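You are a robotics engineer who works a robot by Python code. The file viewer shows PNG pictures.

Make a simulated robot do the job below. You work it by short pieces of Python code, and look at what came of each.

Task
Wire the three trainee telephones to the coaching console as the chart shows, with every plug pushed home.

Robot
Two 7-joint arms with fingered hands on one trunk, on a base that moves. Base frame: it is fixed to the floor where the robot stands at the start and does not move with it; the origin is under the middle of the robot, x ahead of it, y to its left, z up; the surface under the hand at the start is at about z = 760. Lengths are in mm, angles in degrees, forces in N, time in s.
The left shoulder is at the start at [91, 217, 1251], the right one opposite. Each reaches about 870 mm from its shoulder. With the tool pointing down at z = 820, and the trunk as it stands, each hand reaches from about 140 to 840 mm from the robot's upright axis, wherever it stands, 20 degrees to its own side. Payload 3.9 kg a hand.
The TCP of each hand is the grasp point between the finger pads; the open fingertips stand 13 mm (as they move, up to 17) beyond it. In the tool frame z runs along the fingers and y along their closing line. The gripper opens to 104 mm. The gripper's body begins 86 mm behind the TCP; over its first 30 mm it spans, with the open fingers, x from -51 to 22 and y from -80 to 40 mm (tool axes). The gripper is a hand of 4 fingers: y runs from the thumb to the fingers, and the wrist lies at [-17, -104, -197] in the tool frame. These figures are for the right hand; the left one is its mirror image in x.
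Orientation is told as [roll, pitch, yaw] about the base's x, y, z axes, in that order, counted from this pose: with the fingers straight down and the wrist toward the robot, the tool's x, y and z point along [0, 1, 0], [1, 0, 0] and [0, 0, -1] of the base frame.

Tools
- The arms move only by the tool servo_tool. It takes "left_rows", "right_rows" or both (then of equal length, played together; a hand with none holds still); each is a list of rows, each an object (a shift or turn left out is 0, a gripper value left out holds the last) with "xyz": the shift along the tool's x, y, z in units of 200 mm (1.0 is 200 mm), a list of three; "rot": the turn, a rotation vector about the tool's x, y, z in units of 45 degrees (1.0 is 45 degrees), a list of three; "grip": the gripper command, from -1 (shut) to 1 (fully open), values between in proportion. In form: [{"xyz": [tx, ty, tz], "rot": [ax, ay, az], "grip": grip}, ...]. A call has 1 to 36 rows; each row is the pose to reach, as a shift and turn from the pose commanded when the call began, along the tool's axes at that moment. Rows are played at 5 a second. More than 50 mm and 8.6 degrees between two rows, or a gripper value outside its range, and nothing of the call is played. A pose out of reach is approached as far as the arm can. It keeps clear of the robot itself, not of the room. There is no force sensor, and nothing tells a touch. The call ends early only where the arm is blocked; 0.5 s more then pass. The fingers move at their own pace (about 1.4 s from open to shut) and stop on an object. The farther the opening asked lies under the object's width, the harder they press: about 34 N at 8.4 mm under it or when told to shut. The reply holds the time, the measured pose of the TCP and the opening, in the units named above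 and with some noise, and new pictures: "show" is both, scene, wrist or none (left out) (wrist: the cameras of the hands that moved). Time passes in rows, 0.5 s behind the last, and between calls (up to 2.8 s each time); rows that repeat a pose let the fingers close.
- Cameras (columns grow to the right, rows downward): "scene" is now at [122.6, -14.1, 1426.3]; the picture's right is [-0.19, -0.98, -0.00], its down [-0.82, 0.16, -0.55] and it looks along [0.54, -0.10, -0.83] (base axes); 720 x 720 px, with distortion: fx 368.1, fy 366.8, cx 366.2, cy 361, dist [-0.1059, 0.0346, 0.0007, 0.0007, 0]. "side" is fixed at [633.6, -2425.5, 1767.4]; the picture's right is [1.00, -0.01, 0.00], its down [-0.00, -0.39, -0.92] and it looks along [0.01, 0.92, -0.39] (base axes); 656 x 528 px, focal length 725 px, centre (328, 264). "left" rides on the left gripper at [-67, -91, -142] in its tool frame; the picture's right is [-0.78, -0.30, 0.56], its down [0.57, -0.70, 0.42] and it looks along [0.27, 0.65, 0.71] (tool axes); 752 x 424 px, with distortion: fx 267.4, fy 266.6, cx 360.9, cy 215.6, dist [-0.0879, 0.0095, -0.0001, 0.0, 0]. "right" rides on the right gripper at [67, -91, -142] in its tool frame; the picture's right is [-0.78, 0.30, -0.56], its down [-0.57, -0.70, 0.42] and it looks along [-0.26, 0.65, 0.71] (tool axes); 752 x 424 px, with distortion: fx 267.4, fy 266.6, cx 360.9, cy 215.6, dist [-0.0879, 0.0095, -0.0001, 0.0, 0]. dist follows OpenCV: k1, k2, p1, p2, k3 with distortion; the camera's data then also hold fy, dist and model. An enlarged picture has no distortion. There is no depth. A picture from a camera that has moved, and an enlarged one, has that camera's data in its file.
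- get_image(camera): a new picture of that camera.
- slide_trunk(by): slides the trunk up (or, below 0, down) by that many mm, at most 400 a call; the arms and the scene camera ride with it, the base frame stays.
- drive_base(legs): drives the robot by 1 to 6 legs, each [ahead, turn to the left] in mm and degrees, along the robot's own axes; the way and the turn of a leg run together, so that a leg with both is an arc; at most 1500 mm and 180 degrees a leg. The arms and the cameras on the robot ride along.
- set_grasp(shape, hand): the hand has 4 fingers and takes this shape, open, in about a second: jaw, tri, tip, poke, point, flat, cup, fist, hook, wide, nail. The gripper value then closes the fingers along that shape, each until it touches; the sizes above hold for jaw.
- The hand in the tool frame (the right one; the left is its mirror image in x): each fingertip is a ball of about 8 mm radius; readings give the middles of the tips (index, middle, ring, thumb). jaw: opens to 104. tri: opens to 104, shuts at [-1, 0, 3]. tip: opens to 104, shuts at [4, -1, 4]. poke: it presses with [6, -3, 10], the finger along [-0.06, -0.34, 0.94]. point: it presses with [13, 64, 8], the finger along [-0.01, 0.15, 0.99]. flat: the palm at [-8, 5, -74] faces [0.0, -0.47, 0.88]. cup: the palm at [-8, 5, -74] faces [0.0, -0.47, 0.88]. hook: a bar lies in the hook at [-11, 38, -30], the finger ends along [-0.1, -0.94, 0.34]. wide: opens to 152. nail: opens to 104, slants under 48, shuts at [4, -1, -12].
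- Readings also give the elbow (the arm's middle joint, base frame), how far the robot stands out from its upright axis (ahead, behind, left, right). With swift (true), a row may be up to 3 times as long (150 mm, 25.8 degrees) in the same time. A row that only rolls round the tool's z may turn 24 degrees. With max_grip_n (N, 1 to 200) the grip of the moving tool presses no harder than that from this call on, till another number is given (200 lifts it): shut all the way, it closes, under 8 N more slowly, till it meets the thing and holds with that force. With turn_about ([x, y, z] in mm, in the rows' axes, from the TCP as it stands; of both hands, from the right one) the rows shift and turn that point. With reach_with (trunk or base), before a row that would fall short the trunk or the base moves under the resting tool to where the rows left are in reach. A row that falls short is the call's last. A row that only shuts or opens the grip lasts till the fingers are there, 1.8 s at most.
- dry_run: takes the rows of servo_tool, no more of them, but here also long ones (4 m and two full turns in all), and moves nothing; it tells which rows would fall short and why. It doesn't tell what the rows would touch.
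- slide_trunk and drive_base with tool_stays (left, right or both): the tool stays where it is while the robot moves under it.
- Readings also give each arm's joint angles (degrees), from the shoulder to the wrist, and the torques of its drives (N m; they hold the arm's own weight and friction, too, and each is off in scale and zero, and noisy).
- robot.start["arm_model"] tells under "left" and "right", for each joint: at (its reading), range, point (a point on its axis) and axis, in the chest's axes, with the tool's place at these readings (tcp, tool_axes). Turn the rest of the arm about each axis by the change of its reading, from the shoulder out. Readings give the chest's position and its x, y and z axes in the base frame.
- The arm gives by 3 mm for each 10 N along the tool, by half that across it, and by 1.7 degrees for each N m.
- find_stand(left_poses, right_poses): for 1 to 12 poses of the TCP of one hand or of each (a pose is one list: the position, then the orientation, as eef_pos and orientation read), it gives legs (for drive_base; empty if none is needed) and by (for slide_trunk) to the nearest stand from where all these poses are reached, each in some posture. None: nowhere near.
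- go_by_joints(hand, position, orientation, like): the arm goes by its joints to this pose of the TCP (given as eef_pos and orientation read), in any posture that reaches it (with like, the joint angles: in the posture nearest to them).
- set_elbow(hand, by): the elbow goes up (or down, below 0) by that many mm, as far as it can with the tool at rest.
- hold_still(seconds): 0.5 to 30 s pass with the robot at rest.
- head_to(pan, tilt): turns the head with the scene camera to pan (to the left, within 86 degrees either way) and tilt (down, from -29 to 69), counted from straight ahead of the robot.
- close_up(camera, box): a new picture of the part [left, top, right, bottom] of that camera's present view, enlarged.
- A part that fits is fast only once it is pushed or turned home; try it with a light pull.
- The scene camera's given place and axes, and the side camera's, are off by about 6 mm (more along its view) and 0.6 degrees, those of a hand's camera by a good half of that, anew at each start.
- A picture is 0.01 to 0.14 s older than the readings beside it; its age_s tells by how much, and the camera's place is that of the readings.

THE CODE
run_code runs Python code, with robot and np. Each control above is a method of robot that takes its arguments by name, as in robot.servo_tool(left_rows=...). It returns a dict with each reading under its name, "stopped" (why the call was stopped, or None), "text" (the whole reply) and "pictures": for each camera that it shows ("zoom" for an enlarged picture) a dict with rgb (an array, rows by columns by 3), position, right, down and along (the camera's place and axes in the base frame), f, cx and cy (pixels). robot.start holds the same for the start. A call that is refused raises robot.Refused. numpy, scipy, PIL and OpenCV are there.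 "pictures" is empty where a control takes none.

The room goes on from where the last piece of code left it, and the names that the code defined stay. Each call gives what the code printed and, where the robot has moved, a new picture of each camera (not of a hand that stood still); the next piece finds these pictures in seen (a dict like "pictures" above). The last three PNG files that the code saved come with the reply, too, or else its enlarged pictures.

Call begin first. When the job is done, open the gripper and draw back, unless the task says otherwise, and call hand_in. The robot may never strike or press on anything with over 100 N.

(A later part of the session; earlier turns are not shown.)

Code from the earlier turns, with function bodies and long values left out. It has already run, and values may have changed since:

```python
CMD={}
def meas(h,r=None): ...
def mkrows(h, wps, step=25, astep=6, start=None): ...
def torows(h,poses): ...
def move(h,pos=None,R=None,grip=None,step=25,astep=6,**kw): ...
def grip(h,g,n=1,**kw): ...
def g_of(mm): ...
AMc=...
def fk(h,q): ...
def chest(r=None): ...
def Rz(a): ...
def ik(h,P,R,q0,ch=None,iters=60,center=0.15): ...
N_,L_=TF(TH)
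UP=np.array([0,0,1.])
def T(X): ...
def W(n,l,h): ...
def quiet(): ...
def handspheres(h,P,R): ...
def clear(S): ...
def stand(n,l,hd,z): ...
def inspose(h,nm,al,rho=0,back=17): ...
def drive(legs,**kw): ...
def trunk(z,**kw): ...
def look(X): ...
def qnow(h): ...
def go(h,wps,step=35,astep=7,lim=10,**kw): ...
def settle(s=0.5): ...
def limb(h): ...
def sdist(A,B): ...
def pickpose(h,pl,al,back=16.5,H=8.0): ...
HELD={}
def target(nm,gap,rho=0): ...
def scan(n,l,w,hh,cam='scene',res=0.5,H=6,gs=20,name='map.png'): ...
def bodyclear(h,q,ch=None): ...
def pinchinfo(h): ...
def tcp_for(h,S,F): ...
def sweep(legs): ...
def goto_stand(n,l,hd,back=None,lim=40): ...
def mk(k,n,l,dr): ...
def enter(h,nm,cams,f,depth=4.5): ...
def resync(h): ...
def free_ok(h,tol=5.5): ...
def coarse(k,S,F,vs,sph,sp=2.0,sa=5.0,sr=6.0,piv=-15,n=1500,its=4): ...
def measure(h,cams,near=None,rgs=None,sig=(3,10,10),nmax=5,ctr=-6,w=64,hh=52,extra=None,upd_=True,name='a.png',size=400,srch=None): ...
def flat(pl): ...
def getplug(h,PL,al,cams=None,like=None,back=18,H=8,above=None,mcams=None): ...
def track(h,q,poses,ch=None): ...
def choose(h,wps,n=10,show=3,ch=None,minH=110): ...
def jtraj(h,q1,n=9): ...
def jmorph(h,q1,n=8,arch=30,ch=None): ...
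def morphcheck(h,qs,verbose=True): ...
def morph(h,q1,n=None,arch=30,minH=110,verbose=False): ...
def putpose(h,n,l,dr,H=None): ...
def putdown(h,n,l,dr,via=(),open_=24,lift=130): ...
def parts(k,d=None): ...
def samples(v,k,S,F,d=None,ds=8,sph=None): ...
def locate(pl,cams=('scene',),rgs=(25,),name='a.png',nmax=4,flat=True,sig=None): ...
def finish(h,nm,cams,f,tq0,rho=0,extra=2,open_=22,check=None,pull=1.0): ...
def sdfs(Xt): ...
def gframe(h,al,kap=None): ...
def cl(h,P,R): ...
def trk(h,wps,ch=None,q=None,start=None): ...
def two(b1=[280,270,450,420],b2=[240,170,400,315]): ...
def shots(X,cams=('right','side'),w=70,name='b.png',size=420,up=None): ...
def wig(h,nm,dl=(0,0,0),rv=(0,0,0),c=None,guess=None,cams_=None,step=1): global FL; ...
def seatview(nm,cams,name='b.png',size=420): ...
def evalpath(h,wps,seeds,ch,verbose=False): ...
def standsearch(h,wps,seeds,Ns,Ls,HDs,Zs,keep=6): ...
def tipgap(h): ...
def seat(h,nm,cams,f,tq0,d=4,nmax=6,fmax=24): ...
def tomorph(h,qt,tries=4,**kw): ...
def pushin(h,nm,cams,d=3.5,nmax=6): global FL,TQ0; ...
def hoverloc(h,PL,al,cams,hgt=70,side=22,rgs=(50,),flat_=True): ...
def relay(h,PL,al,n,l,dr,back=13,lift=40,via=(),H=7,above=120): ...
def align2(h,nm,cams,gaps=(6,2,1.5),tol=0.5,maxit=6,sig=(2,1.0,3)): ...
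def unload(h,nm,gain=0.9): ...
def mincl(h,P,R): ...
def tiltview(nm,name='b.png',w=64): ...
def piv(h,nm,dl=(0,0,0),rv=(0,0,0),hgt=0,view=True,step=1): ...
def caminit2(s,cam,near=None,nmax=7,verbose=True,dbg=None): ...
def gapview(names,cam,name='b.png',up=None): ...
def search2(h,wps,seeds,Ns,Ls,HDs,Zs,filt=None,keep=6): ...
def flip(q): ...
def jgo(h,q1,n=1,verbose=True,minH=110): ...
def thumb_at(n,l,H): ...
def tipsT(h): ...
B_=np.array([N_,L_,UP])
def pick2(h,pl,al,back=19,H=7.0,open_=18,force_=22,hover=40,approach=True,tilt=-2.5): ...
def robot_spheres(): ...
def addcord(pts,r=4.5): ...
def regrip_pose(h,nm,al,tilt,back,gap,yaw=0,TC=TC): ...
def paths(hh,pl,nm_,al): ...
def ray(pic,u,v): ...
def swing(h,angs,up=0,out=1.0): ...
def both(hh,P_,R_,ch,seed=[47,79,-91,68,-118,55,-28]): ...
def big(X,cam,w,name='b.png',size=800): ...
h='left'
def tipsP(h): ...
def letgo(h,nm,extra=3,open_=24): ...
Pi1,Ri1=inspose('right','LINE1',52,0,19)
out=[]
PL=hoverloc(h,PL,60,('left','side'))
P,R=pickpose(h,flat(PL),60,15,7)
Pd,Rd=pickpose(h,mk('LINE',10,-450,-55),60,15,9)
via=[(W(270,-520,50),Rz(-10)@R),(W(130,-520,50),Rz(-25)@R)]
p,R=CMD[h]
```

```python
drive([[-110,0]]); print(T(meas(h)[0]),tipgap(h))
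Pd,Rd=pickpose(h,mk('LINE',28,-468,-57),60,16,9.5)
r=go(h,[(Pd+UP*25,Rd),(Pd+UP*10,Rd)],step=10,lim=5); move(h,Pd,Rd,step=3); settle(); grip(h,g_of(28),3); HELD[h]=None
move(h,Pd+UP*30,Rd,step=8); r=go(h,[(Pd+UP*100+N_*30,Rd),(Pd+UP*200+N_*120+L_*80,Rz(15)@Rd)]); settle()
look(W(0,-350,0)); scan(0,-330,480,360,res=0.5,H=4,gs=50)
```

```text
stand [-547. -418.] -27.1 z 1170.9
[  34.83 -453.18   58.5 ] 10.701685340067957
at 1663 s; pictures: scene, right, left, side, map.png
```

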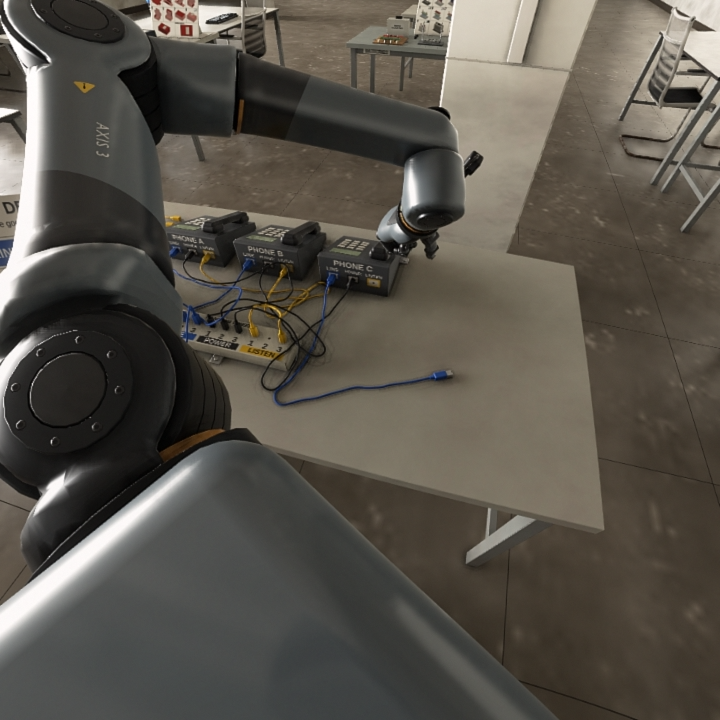

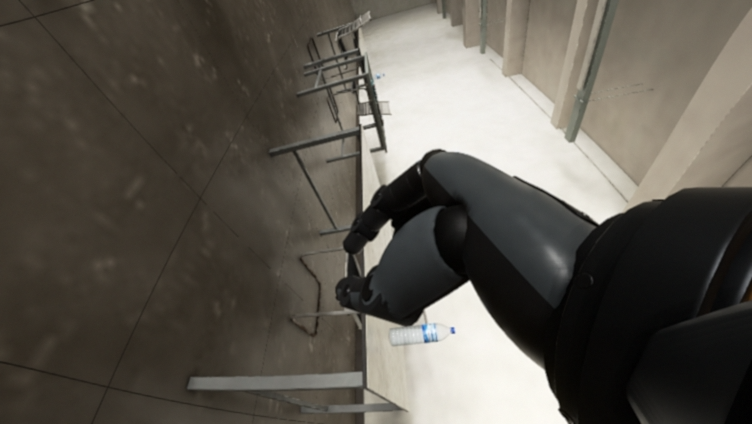

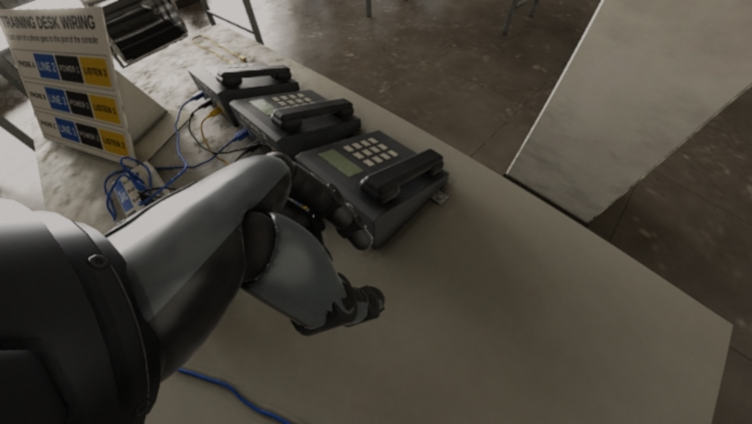

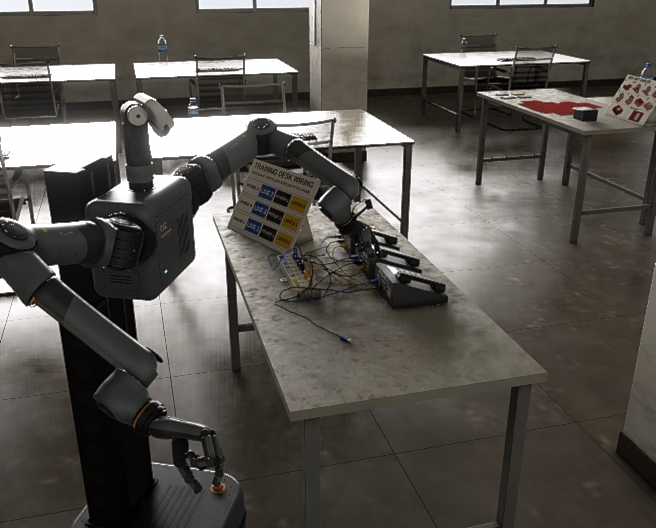

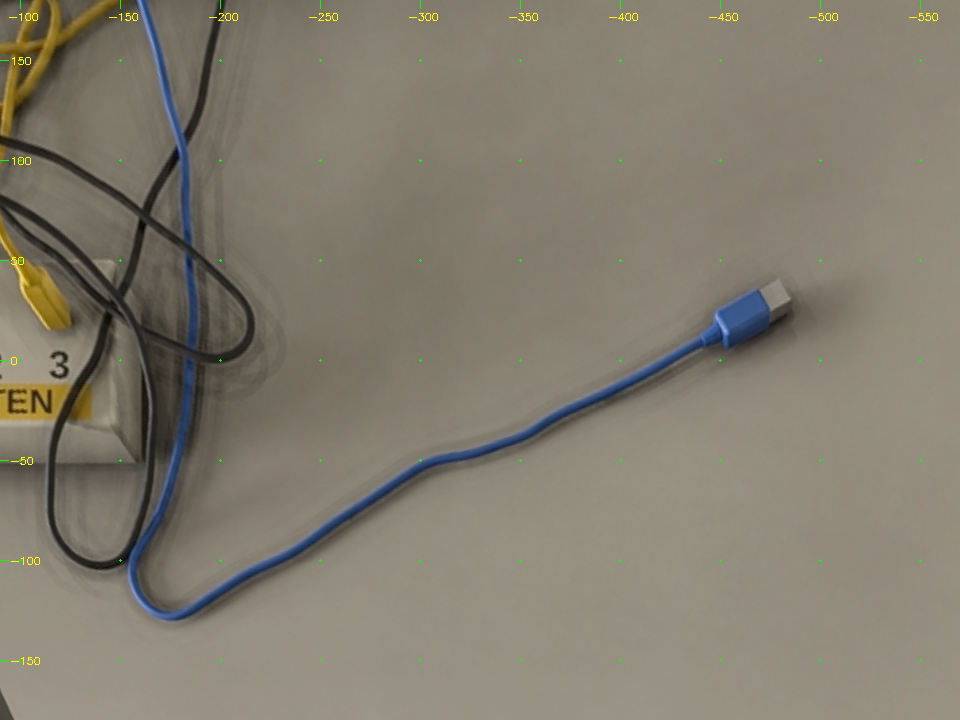

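```python
trunk(1360); print(T(meas('left')[0]),T(meas('right')[0]))
r=goto_stand(-440,140,-11); print(T(meas('left')[0]),T(meas('right')[0]),qnow('right'))
look(W(20,-400,0)); B2b=locate(mk('LINE',27,-470,-60),('scene','side'),rgs=(50,))
h='right'; nm='LINE1'; al=53
P,R=pickpose(h,flat(B2b),al,19,7); q1,err,m,_=ik(h,P+UP*200,R,np.array([70,55,-105,90,65,-80,-138.])); print(q1.round(),err,m)
qs=jmorph(h,q1,10,30); print(morphcheck(h,qs,True))
```

```text
[ 135.51 -373.27  400.5 ] [ -446.69 -1166.58   341.7 ]
legs [[0.0, -74.0], [-568.0, 0.0], [0.0, 90.0]] sweep (np.float64(149.4834101659419), 'chart')
stand [-455.  138.] -9.9 z 1359.3
[182.54 384.91 401.2 ] [-137.73 -546.36  341.1 ] [  77.7  129.4 -116.9  118.3  133.1   14.5  -74.4]
plug at [  25.2 -471.7    6.1] dir -60.7 pitch -0.2 roll 0.2 [(113, 0.5), (120, 0.4)]
[  67.   62. -102.   80.   70.  -85. -149.] 5.107041075545988e-13 23.402134188692827
[  77.  127. -114.  117.  127.    5.  -82.] [-123. -536.  338.] [-44.  -5.  26.] [332. 304. 273. 332.]
[  77.  124. -111.  115.  121.   -5.  -89.] [-108. -527.  333.] [-46.   7.  39.] [321. 304. 276. 321.]
[  77.  120. -109.  113.  114.  -15.  -97.] [ -93. -517.  326.] [-45.  19.  54.] [309. 304. 280. 309.]
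[  77.  115. -107.  111.  108.  -25. -104.] [ -78. -508.  317.] [-40.  31.  70.] [296. 304. 284. 296.]
[  77.  109. -106.  108.  102.  -35. -112.] [ -63. -498.  305.] [-29.  40.  91.] [283. 304. 288. 283.]
[  76.  101. -105.  105.   95.  -45. -119.] [ -47. -489.  290.] [-13.  45. 117.] [268. 304. 287. 268.]
[  76.   93. -104.  101.   89.  -55. -126.] [ -32. -479.  272.] [  6.  43. 145.] [254. 304. 282. 254.]
[  74.   83. -104.   96.   83.  -65. -134.] [ -17. -470.  252.] [  21.   35. -192.] [239. 304. 276. 239.]
[  71.   73. -103.   90.   76.  -75. -141.] [  -2. -460.  230.] [  30.   24. -176.] [223. 304. 268. 223.]
[  67.   62. -102.   80.   70.  -85. -149.] [  13. -451.  207.] [  36.   11. -165.] [202. 305. 254. 202.]
[202. 304. 254. 202.]
at 1678 s; pictures: scene, right, left, side, a.png
```

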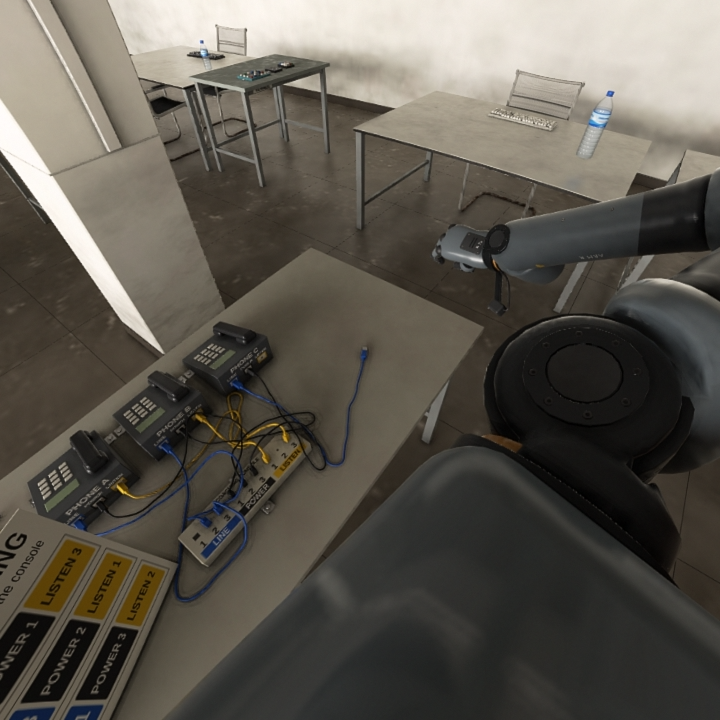

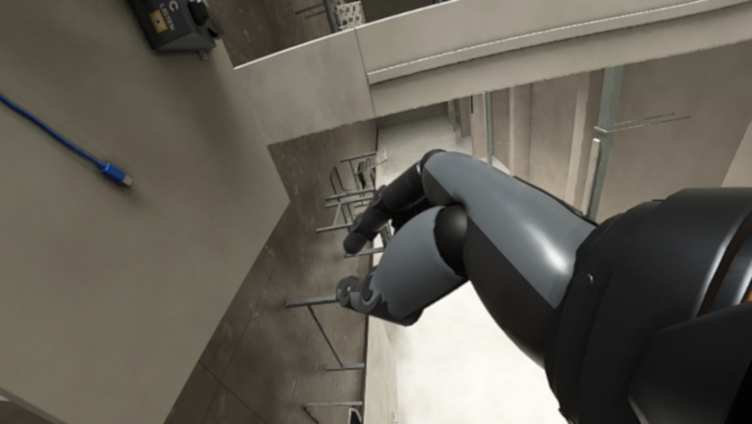

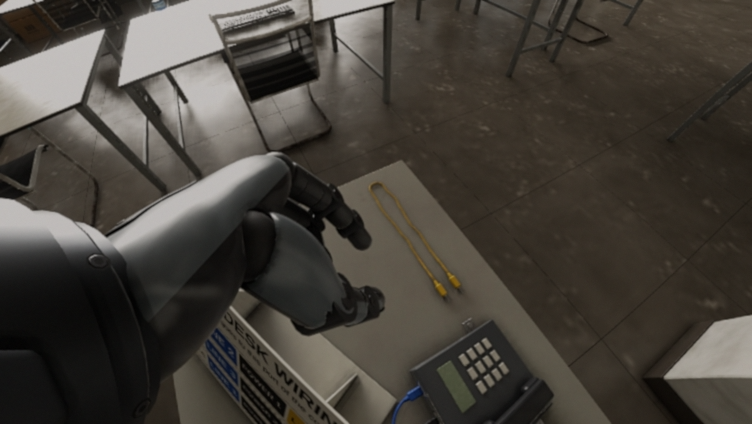

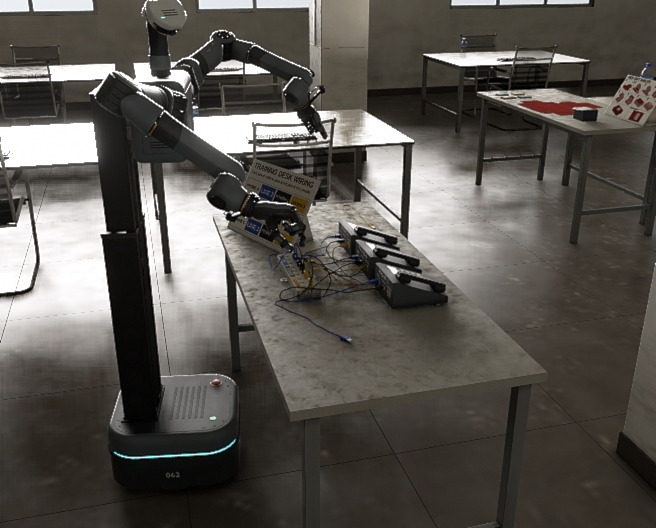

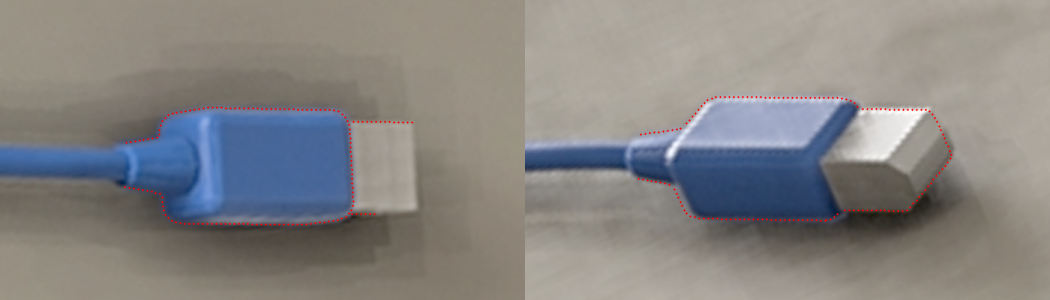

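```python
def qposes(h,qs):
    c,C=chest(); return [(C@fk(h,q)[0]+c,C@fk(h,q)[1]) for q in qs]
r=go(h,qposes(h,qs),step=30,astep=6); settle(); print(qnow(h))
drive([[22,0]]); trunk(1335)
q=trk(h,[(P+UP*70,R),(P,R)])
PL=hoverloc(h,B2b,al,('right','side')); print(qnow(h))
```

```text
[  79.4   59.1 -120.9   81.    80.3  -76.8 -145.9]
stand [-438.  136.] -9.9 z 1355.0
[  13. -451.   77.] q [  66.   48. -121.   66.   79.  -68. -144.] m 26 clr 156 body 232 other 305
[  13. -451.    7.] q [  54.   32. -119.   39.   82.  -64. -152.] m 20 clr 101 body 184 other 307
plug at [  25.7 -472.2    6. ] dir -60.7 pitch -0.3 roll 2.8 [(109, 0.6), (118, 0.4)]
[  67.    44.6 -120.8   64.6   80.3  -70.  -143.4]
at 1691 s; pictures: scene, right, left, side, a.png
```

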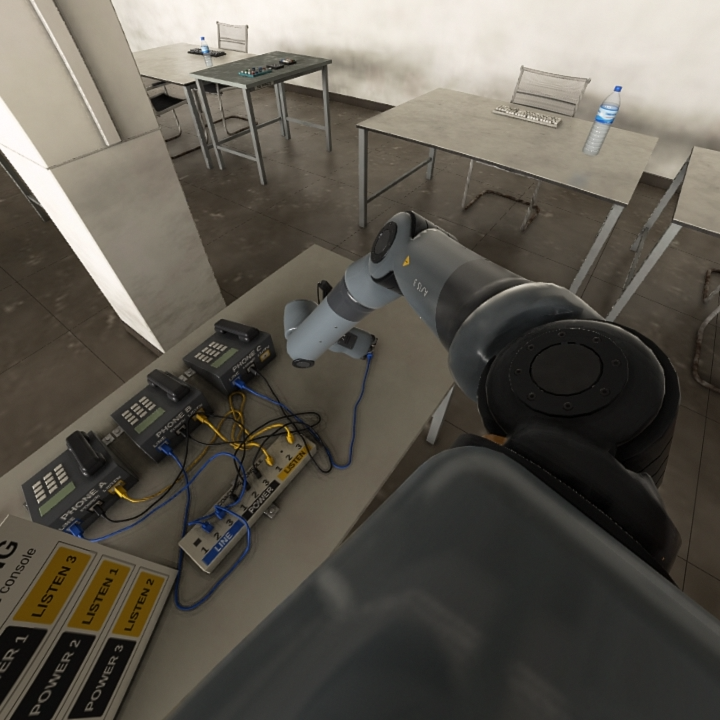

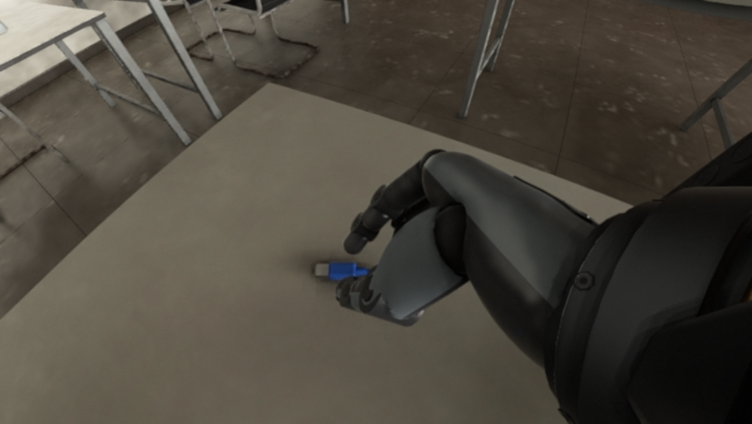

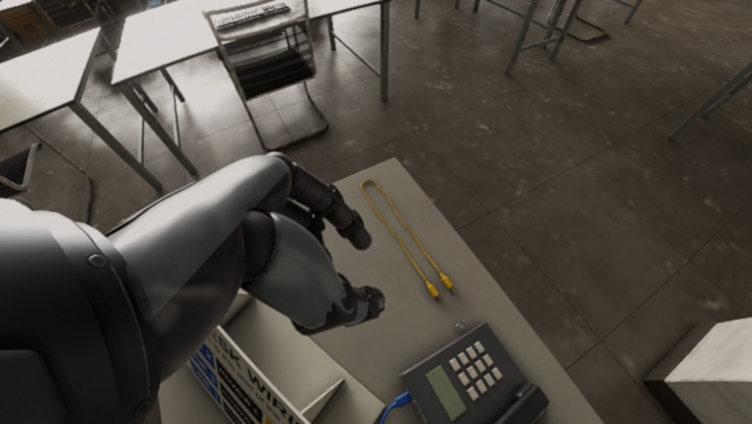

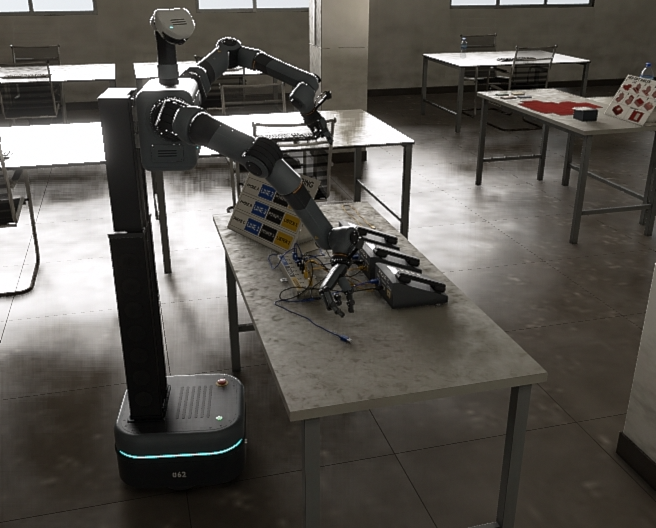

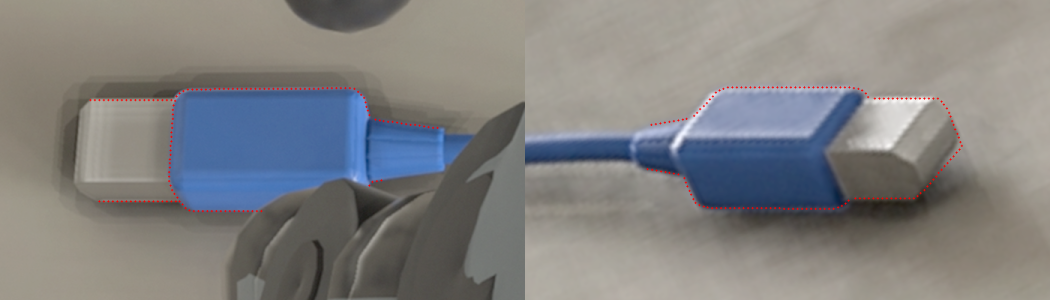

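```python
r=pick2(h,flat(PL),al,back=19.5,tilt=-3,yaw=5,open_=18)
f=measure(h,('right','side'),nmax=3,rgs=(30,)); pinchinfo(h); tipsP(h)
p,R=CMD[h]; w_=[(W(20,-480,120),R),(W(20,-520,240),R),(W(40,-520,320),R)]; trk(h,w_)
r=go(h,w_,step=20); settle(); print(tipgap(h),qnow(h)); big(W(40,-280,100),'side',380,'b.png',700)
```

```text
tcp error [0.1 0.3 0.1]
OFF right 11.5 0.2 ['right hand out of reach, approached as far as the arm can: row 2 (row 2: the arm is stretched; short by 4.0 mm and 0.0 degrees)']
at table [array([  -3.6, -460.2,   19.2]), array([  31. , -446.1,   19.6])]
soft [array([  10.1, -457.7,   21.8]), array([  20.1, -449.5,   19.2])]
OFF right 13.9 0.2 ['right hand out of reach, approached as far as the arm can: row 4 (row 4: the arm is stretched; short by 3.0 mm and 0.0 degrees)']
down [array([   9. , -456.9,   20.6]), array([  19.8, -449. ,   18.7])]
closed [array([  11.5, -457. ,   21.9]), array([  16.9, -448.7,   18.5])] -5.52097332764154
OFF right 7.7 0.5 ['right hand out of reach, approached as far as the arm can: row 2 (row 2: the arm is stretched; short by 3.0 mm and 0.0 degrees)']
lifted -0.4253410952277985
right located on [] [0. 0. 0.] maxres 0
side located on ['CLISTEN'] [-0.  0.  0.] maxres 0.0
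shift in plug axes [-5.54 -2.71 -4.62] turn [-13.2  11.2  -0.5] [(71, 0.4), (117, 0.0)]
pinch in plug frame [-18.4  14.9   5.6] alpha 53.8 u [0.6  0.8  0.03]
tips in plug frame [array([-19.3,  18.6,   2.8]), array([-31.4,   9. ,   4.6])]
[  20. -480.  120.] q [  68.   48. -120.   60.   84.  -74. -150.] m 21 clr 138 body 210 other 305
[  20. -520.  240.] q [  81.   63. -121.   75.   84.  -81. -155.] m 17 clr 192 body 240 other 304
[  40. -520.  320.] q [  89.   67. -119.   76.   85.  -88. -160.] m 12 clr 281 body 252 other 303
-0.4253410952277985 [  89.3   66.2 -119.7   75.6   85.9  -88.2 -160. ]
at 1706 s; pictures: scene, right, side, a.png, b.png
```

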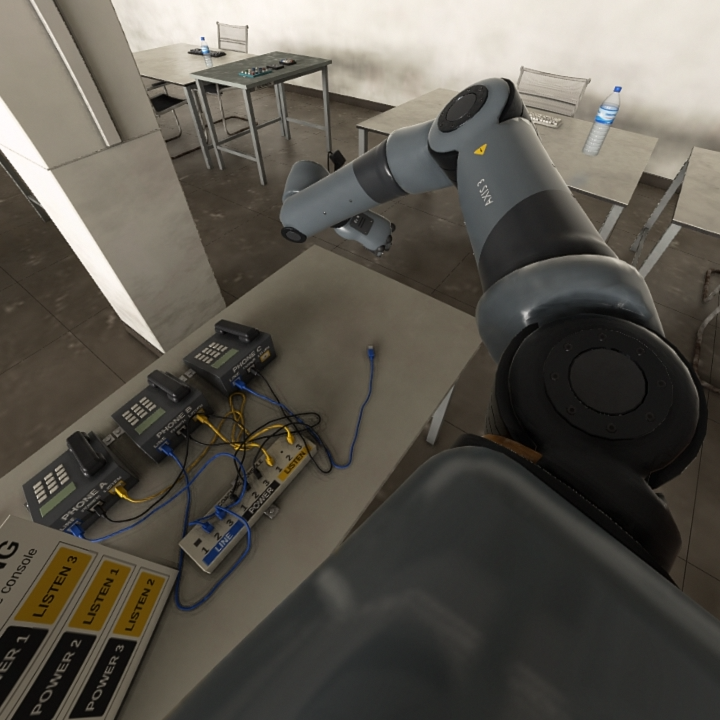

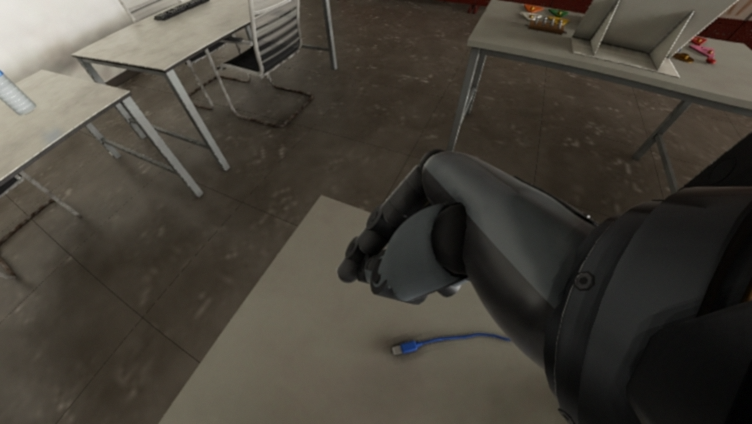

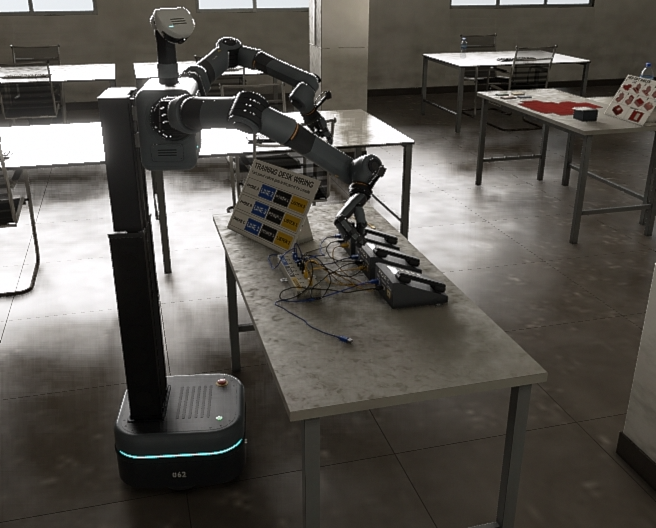

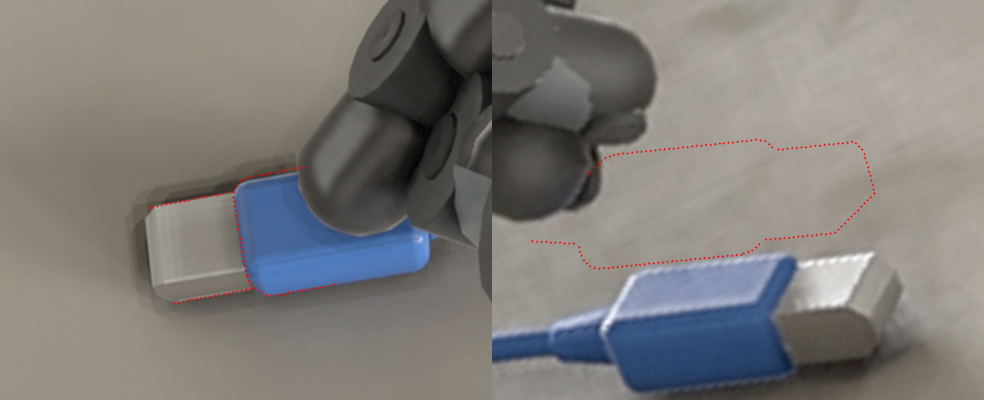

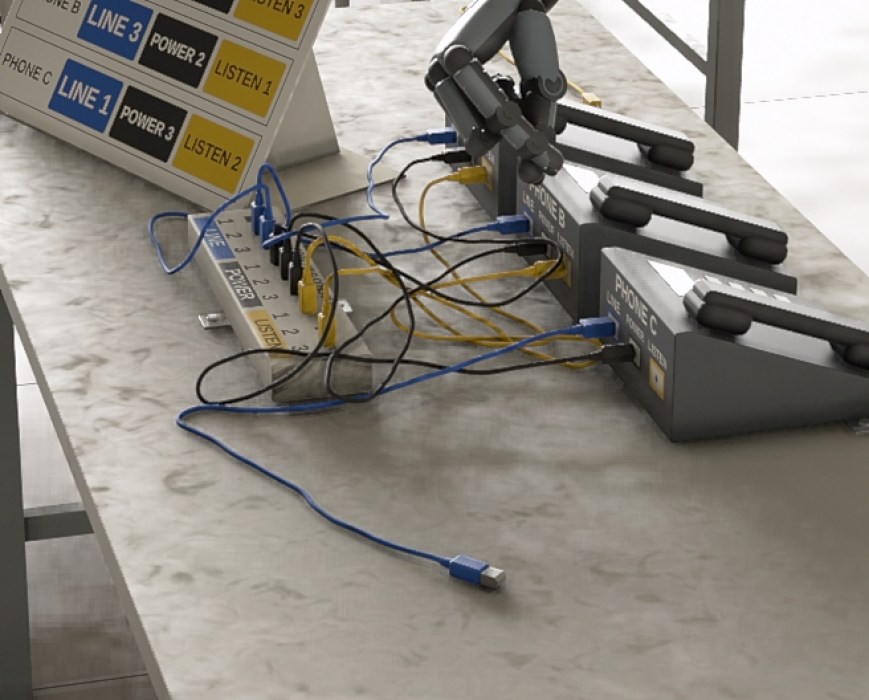

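```python
HELD[h]=None; grip(h,g_of(22),3); trunk(1275); print(T(meas('left')[0]),clear(limb('left'))[:2])
PL=locate(flat(PL),('scene','side'),rgs=(50,),name=None)
P,R=pickpose(h,flat(PL),al,19,7); trk(h,[(P+UP*70,R),(P,R)])
PL=hoverloc(h,PL,al,('right','side'))
P,R=pickpose(h,flat(PL),al,19,4); print(robot.dry_run(right_rows=torows(h,mkrows(h,[(P,Rz(-5)@R)],20,5)))['text'][:200])
```

```text
[204.33 380.49 320.7 ] (np.float64(93.25083890951268), 'chart')
plug at [  25.3 -472.4    6. ] dir -50.6 pitch -0.2 roll 1.4 [(110, 0.3), (127, 0.4)]
[  10. -454.   77.] q [  76.   61. -126.   87.   69.  -68. -144.] m 14 clr 162 body 252 other 304
[  10. -454.    7.] q [  67.   51. -126.   73.   70.  -62. -144.] m 21 clr 115 body 238 other 305
plug at [  25.9 -472.7    5.9] dir -50.3 pitch -0.3 roll 2.6 [(106, 0.7), (127, 0.2)]
every row is in reach
right fingertips at the last pose, as now bent (base frame): [[678.0, -601.0, 762.0], [666.0, -555.0, 795.0], [657.0, -536.0, 791.0], [705.0, -573.0, 765.0]]
at 1712 s; pictures: scene, right, left, side, a.png
```

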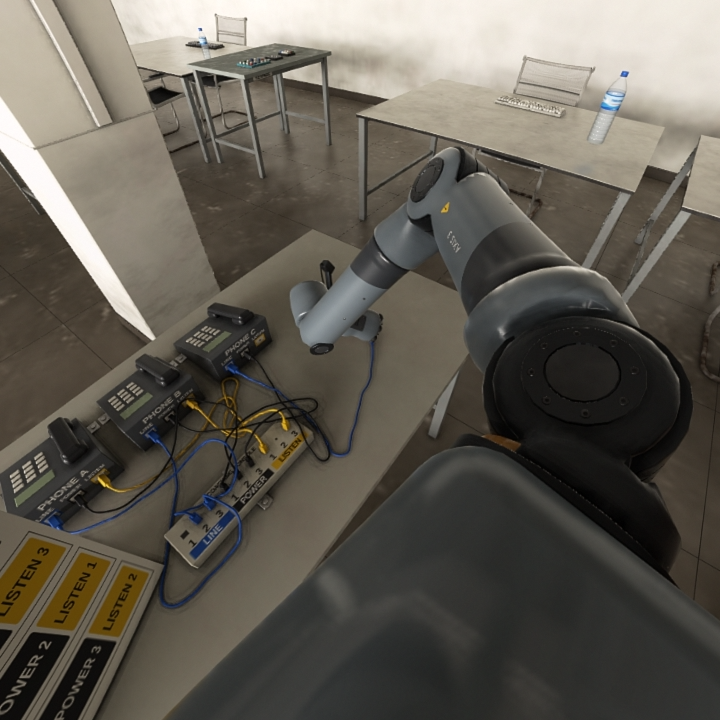

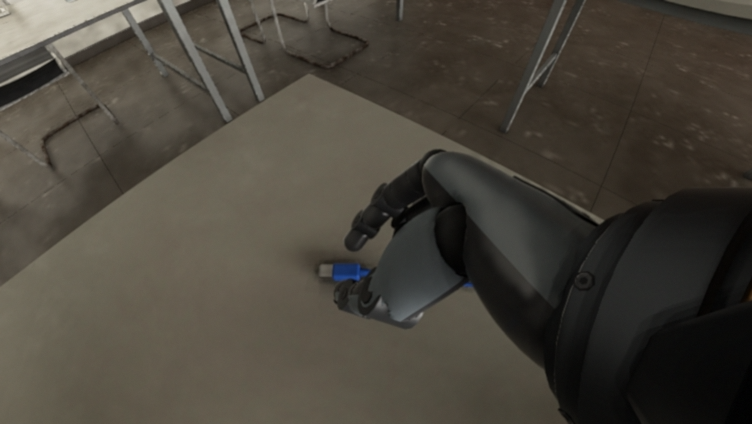

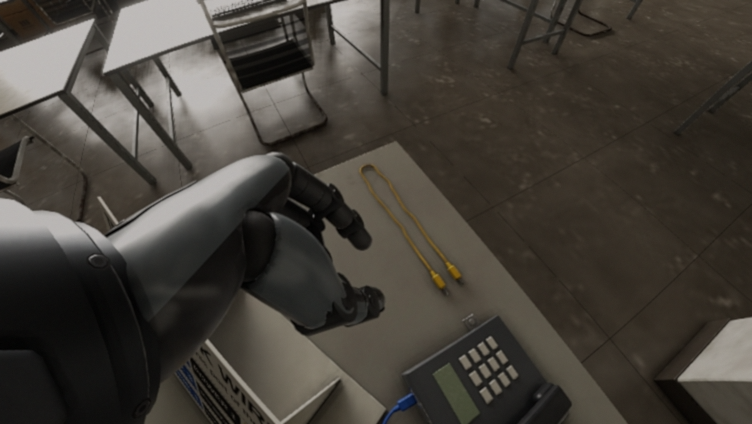

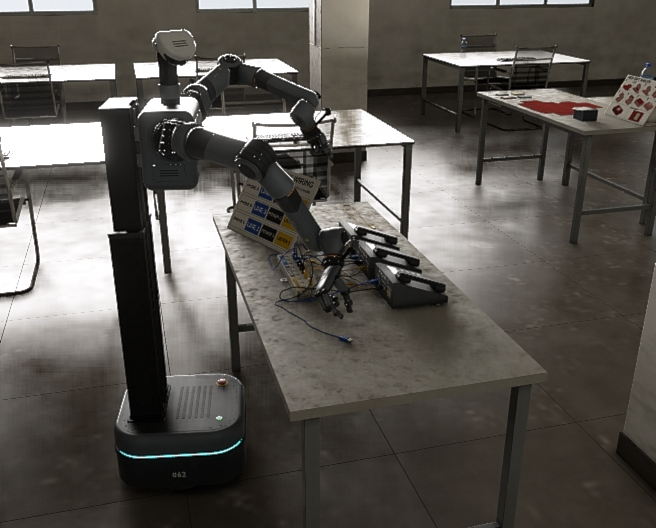

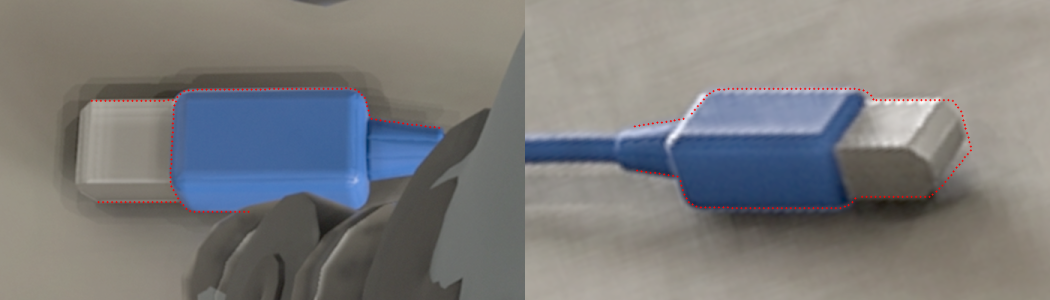

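```python
r=pick2(h,flat(PL),al,back=19.5,tilt=-3,yaw=5,open_=18)
f=measure(h,('right','side'),nmax=3,rgs=(30,)); pinchinfo(h); tipsP(h)
if tipgap(h)>7:
    p,R=CMD[h]; w_=[(W(10,-490,110),Rz(-5)@R),(W(10,-530,230),Rz(-12)@R)]; trk(h,w_)
    r=go(h,w_,step=20); settle(); trunk(1365); print(tipgap(h),qnow(h),T(meas(h)[0])); big(W(40,-280,100),'side',380,'b.png',700)
```

```text
tcp error [ 0.9 -1.  -1.6]
at table [array([  -3.4, -466.7,   10. ]), array([  28.4, -446.2,   10. ])]
soft [array([   4.4, -462.7,   10.1]), array([  28.1, -448.9,   10.1])]
down [array([   4. , -462.4,    9.5]), array([  27.6, -448.5,    9.6])]
closed [array([   6.8, -463.3,   11.3]), array([  25.4, -447.2,   10.1])] 8.52916631277957
lifted 9.827698310147579
right located on [] [0. 0. 0.] maxres 0
side located on ['CLISTEN'] [-0.  0.  0.] maxres 0.0
shift in plug axes [ 0.17 -3.29  3.74] turn [-4.2 -3.5 -1.1] [(100, 0.3), (87, 0.4)]
pinch in plug frame [-19.9   3.3  -2.3] alpha 52.1 u [ 0.34  0.94 -0.  ]
tips in plug frame [array([-19.5,   2. ,  11.3]), array([-19.7,   3.2, -14.5])]
[  10. -490.  110.] q [  77.   60. -123.   78.   79.  -75. -149.] m 23 clr 146 body 245 other 304
[  10. -530.  230.] q [  88.   70. -121.   80.   84.  -85. -157.] m 15 clr 200 body 254 other 303
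10.364559544964902 [  87.8   69.7 -121.3   80.6   84.1  -85.9 -156.4] [   9.8  -528.28  322.4 ]
at 1728 s; pictures: scene, right, left, side, a.png, b.png
```

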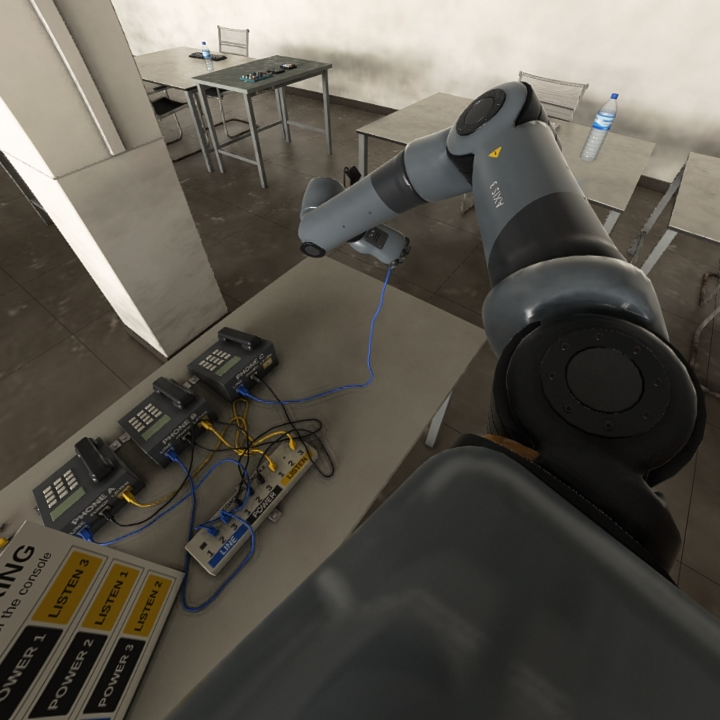

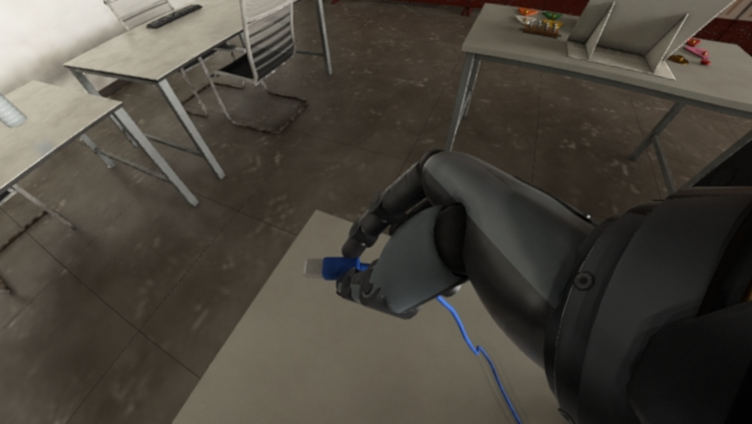

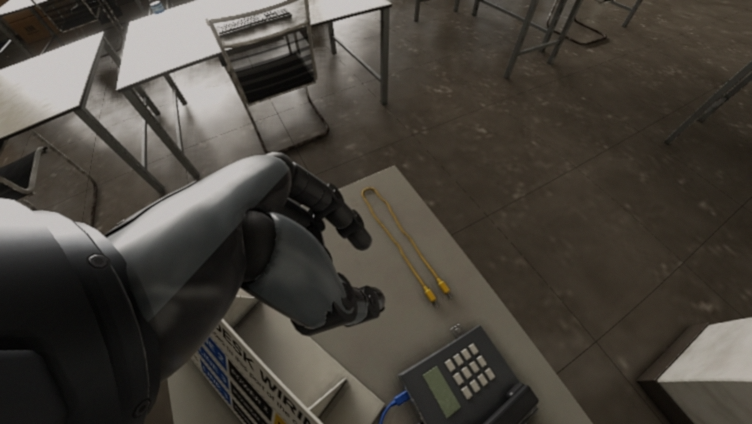

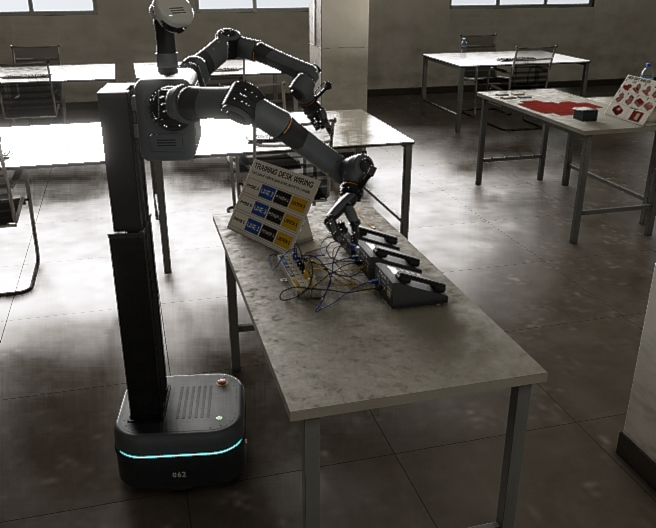

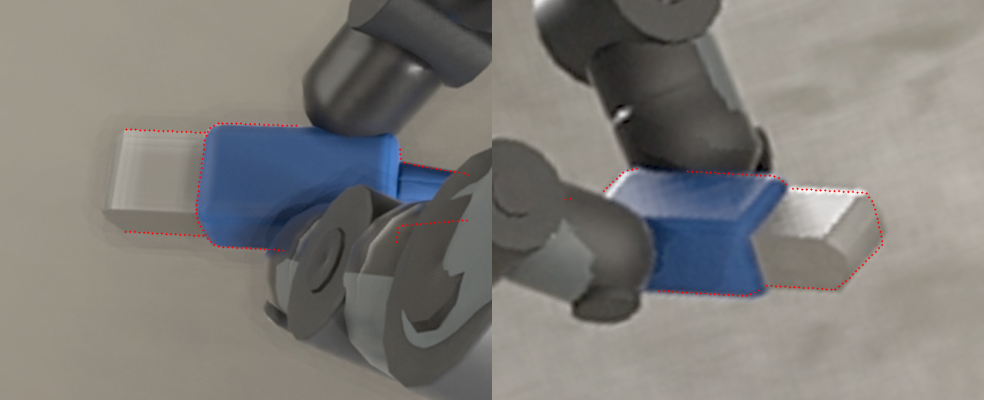

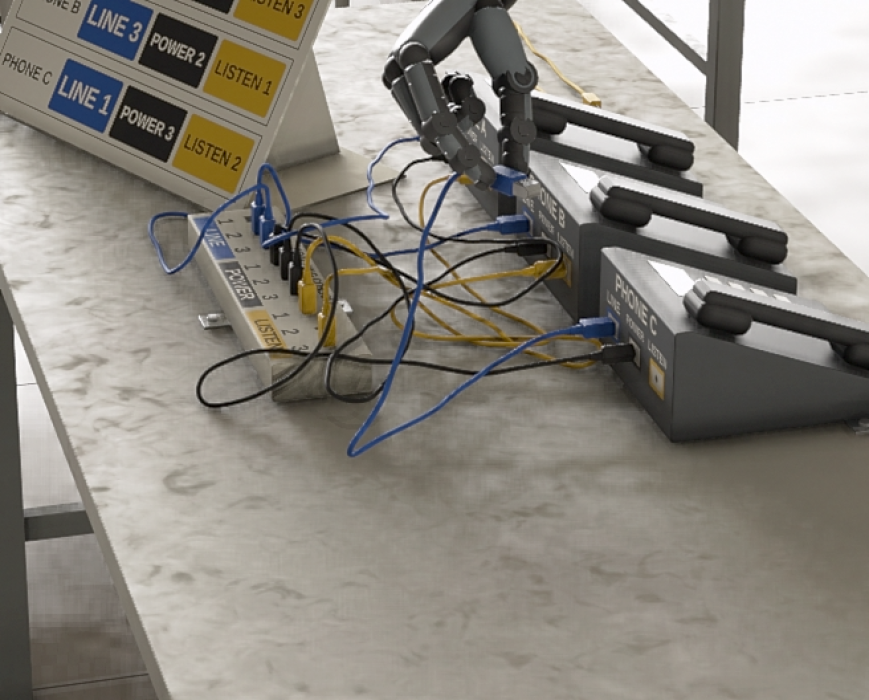

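```python
def jvia(h,q1,via,n=14):
    c,C=chest(); q0=qnow(h); pts_=[fk(h,q0)[0]]+[C.T@(v-c) for v in via]+[fk(h,q1)[0]]; s=np.r_[0,np.cumsum(np.linalg.norm(np.diff(pts_,axis=0),axis=1))]; s/=s[-1]; pts_=np.array(pts_)
    out=[]; lo,hi=AMc[h]['rng'][:,0]+4,AMc[h]['rng'][:,1]-4; Wt=np.array([1,1,1,1,.05,.05,.02]); dq=np.zeros(7)
    for t in np.linspace(0,1,n+1)[1:]:
        ql=q0+(q1-q0)*t; P=np.array([np.interp(t,s,pts_[:,i]) for i in range(3)]); q=np.clip(ql+dq*(t<1),lo,hi)
        for it in range(40):
            p,Q,pts,axs=fk(h,q); J=np.cross(axs,p-pts).T/300*Wt; Jp=J.T@np.linalg.inv(J@J.T+1e-4*np.eye(3))
            d=Wt*(Jp@((P-p)/300)+(np.eye(7)-Jp@J)@np.radians(ql-q)*0.3*(it<30)); q=np.clip(q+np.degrees(d*min(1,0.3/max(abs(d).max(),1e-9))),lo,hi)
        dq=q-ql; out.append(q if t<1 else np.array(q1,float))
    return out
Pi,Ri=tcp_for(h,*target(nm,2,0)); Ph=W(70,115,260); print(cl(h,Pi,Ri),cl(h,Pi-UP*15,Ri),cl(h,Ph,Ri))
qh,err,m,_=ik(h,Ph,Ri,np.array([60,40,-100,105,130,45,-115.]),center=0); print(qh.round(),err,m)
qs=jvia(h,qh,[W(120,-330,400),W(150,-120,420),W(130,50,350)]); wps=qposes(h,qs)
for q,(P_,R_) in zip(qs,wps): print(q.round(),T(P_).round(),'dir',(B_@R_@HELD[h]['F'][:,0]).round(2),cl(h,P_,R_),round(bodyclear(h,q)),round(sdist(handspheres(h,P_,R_),limb('left'))))
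trk(h,[(Pi+UP*80,Ri),(Pi,Ri)],q=qh,start=(Ph,Ri))
rows=mkrows(h,wps,45,8); d=robot.dry_run(**{h+'_rows':torows(h,rows[:36])}); print(len(rows),d['text'][:300]); quiet()
```

```text
{'console': 31, 'chart': 55, 'plugs': 9} {'table': 50, 'console': 16, 'chart': 49, 'plugs': 6} {}
[  73.   45.  -98.  119.  161.   44. -127.] 4.668883341661464e-13 3.4067201953479866
[  95.   78. -120.   91.   90.  -77. -154.] [  36. -483.  340.] dir [ 0.43 -0.9  -0.1 ] {} 259 608
[  98.   85. -117.   98.   95.  -68. -152.] [  61. -438.  358.] dir [ 0.44 -0.88 -0.17] {} 263 602
[  98.   89. -113.  103.  101.  -59. -150.] [  85. -393.  376.] dir [ 0.46 -0.86 -0.24] {} 267 595
[  98.   91. -110.  107.  106.  -50. -148.] [ 110. -348.  393.] dir [ 0.47 -0.83 -0.31] {} 269 575
[  96.   93. -107.  111.  112.  -40. -146.] [ 125. -297.  403.] dir [ 0.49 -0.78 -0.39] {} 271 530
[  95.   92. -105.  115.  117.  -31. -144.] [ 132. -243.  408.] dir [ 0.51 -0.71 -0.48] {} 272 481
[  93.   91. -103.  118.  123.  -22. -142.] [ 140. -190.  413.] dir [ 0.52 -0.64 -0.57] {} 270 432
[  91.   87. -102.  121.  128.  -12. -140.] [ 148. -136.  418.] dir [ 0.52 -0.55 -0.66] {} 264 382
[  89.   82. -101.  122.  133.   -3. -137.] [146. -85. 405.] dir [ 0.48 -0.45 -0.75] {} 252 339
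[  86.   75. -100.  123.  139.    7. -135.] [140. -35. 385.] dir [ 0.42 -0.35 -0.84] {} 240 301
[  83.   68.  -99.  122.  144.   16. -133.] [134.  16. 364.] dir [ 0.35 -0.24 -0.9 ] {} 229 266
[  80.   60.  -98.  121.  150.   25. -131.] [122.  59. 338.] dir [ 0.25 -0.15 -0.96] {} 216 242
[  76.   53.  -99.  121.  155.   35. -129.] [ 96.  87. 299.] dir [ 0.12 -0.07 -0.99] {} 199 243
[  73.   45.  -98.  119.  161.   44. -127.] [ 70. 115. 260.] dir [ 0.  0. -1.] {} 172 251
[ -4. 132. 153.] q [  56.   36. -104.  113.  142.   51. -125.] m 7 clr 197 body 110 other 306
[ -4. 132.  73.] q [  47.   29. -106.   97.  130.   48. -116.] m 26 clr 119 body 120 other 307
30 every row is in reach
right fingertips at the last pose, as now bent (base frame): [[599.0, -5.0, 1018.0], [565.0, -32.0, 1066.0], [571.0, -40.0, 1084.0], [604.0, -30.0, 1018.0]]
at 1728 s; pictures: scene, side, n.png
```

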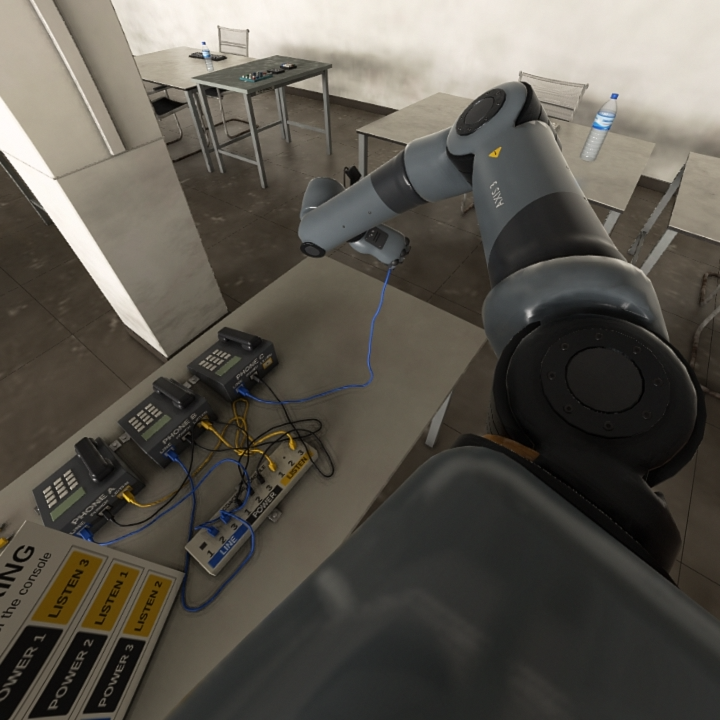

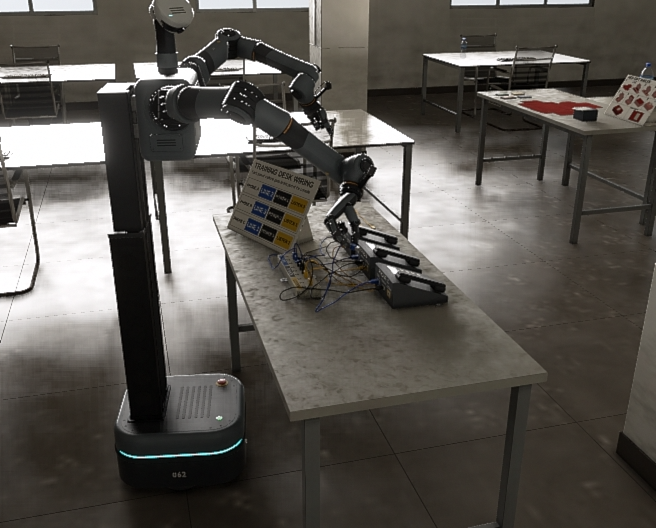

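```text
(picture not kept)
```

```python
r=go(h,wps[:8],step=25,astep=5); settle(); print(qnow(h),tipgap(h)); big(W(90,-120,180),'side',420,'a.png',700)
r=go(h,wps[8:12],step=25,astep=5); settle(); print(qnow(h),tipgap(h)); big(W(90,-60,160),'side',380,'b.png',700); look(W(80,-40,0))
```

```text
[  87.3   87.8  -97.3  121.1  123.5  -12.9 -136. ] 10.364559544964902
[  83.3   59.3 -101.8  121.7  147.3   27.1 -126.8] 10.875639527274512
at 1743 s; pictures: scene, right, side, a.png, b.png
```

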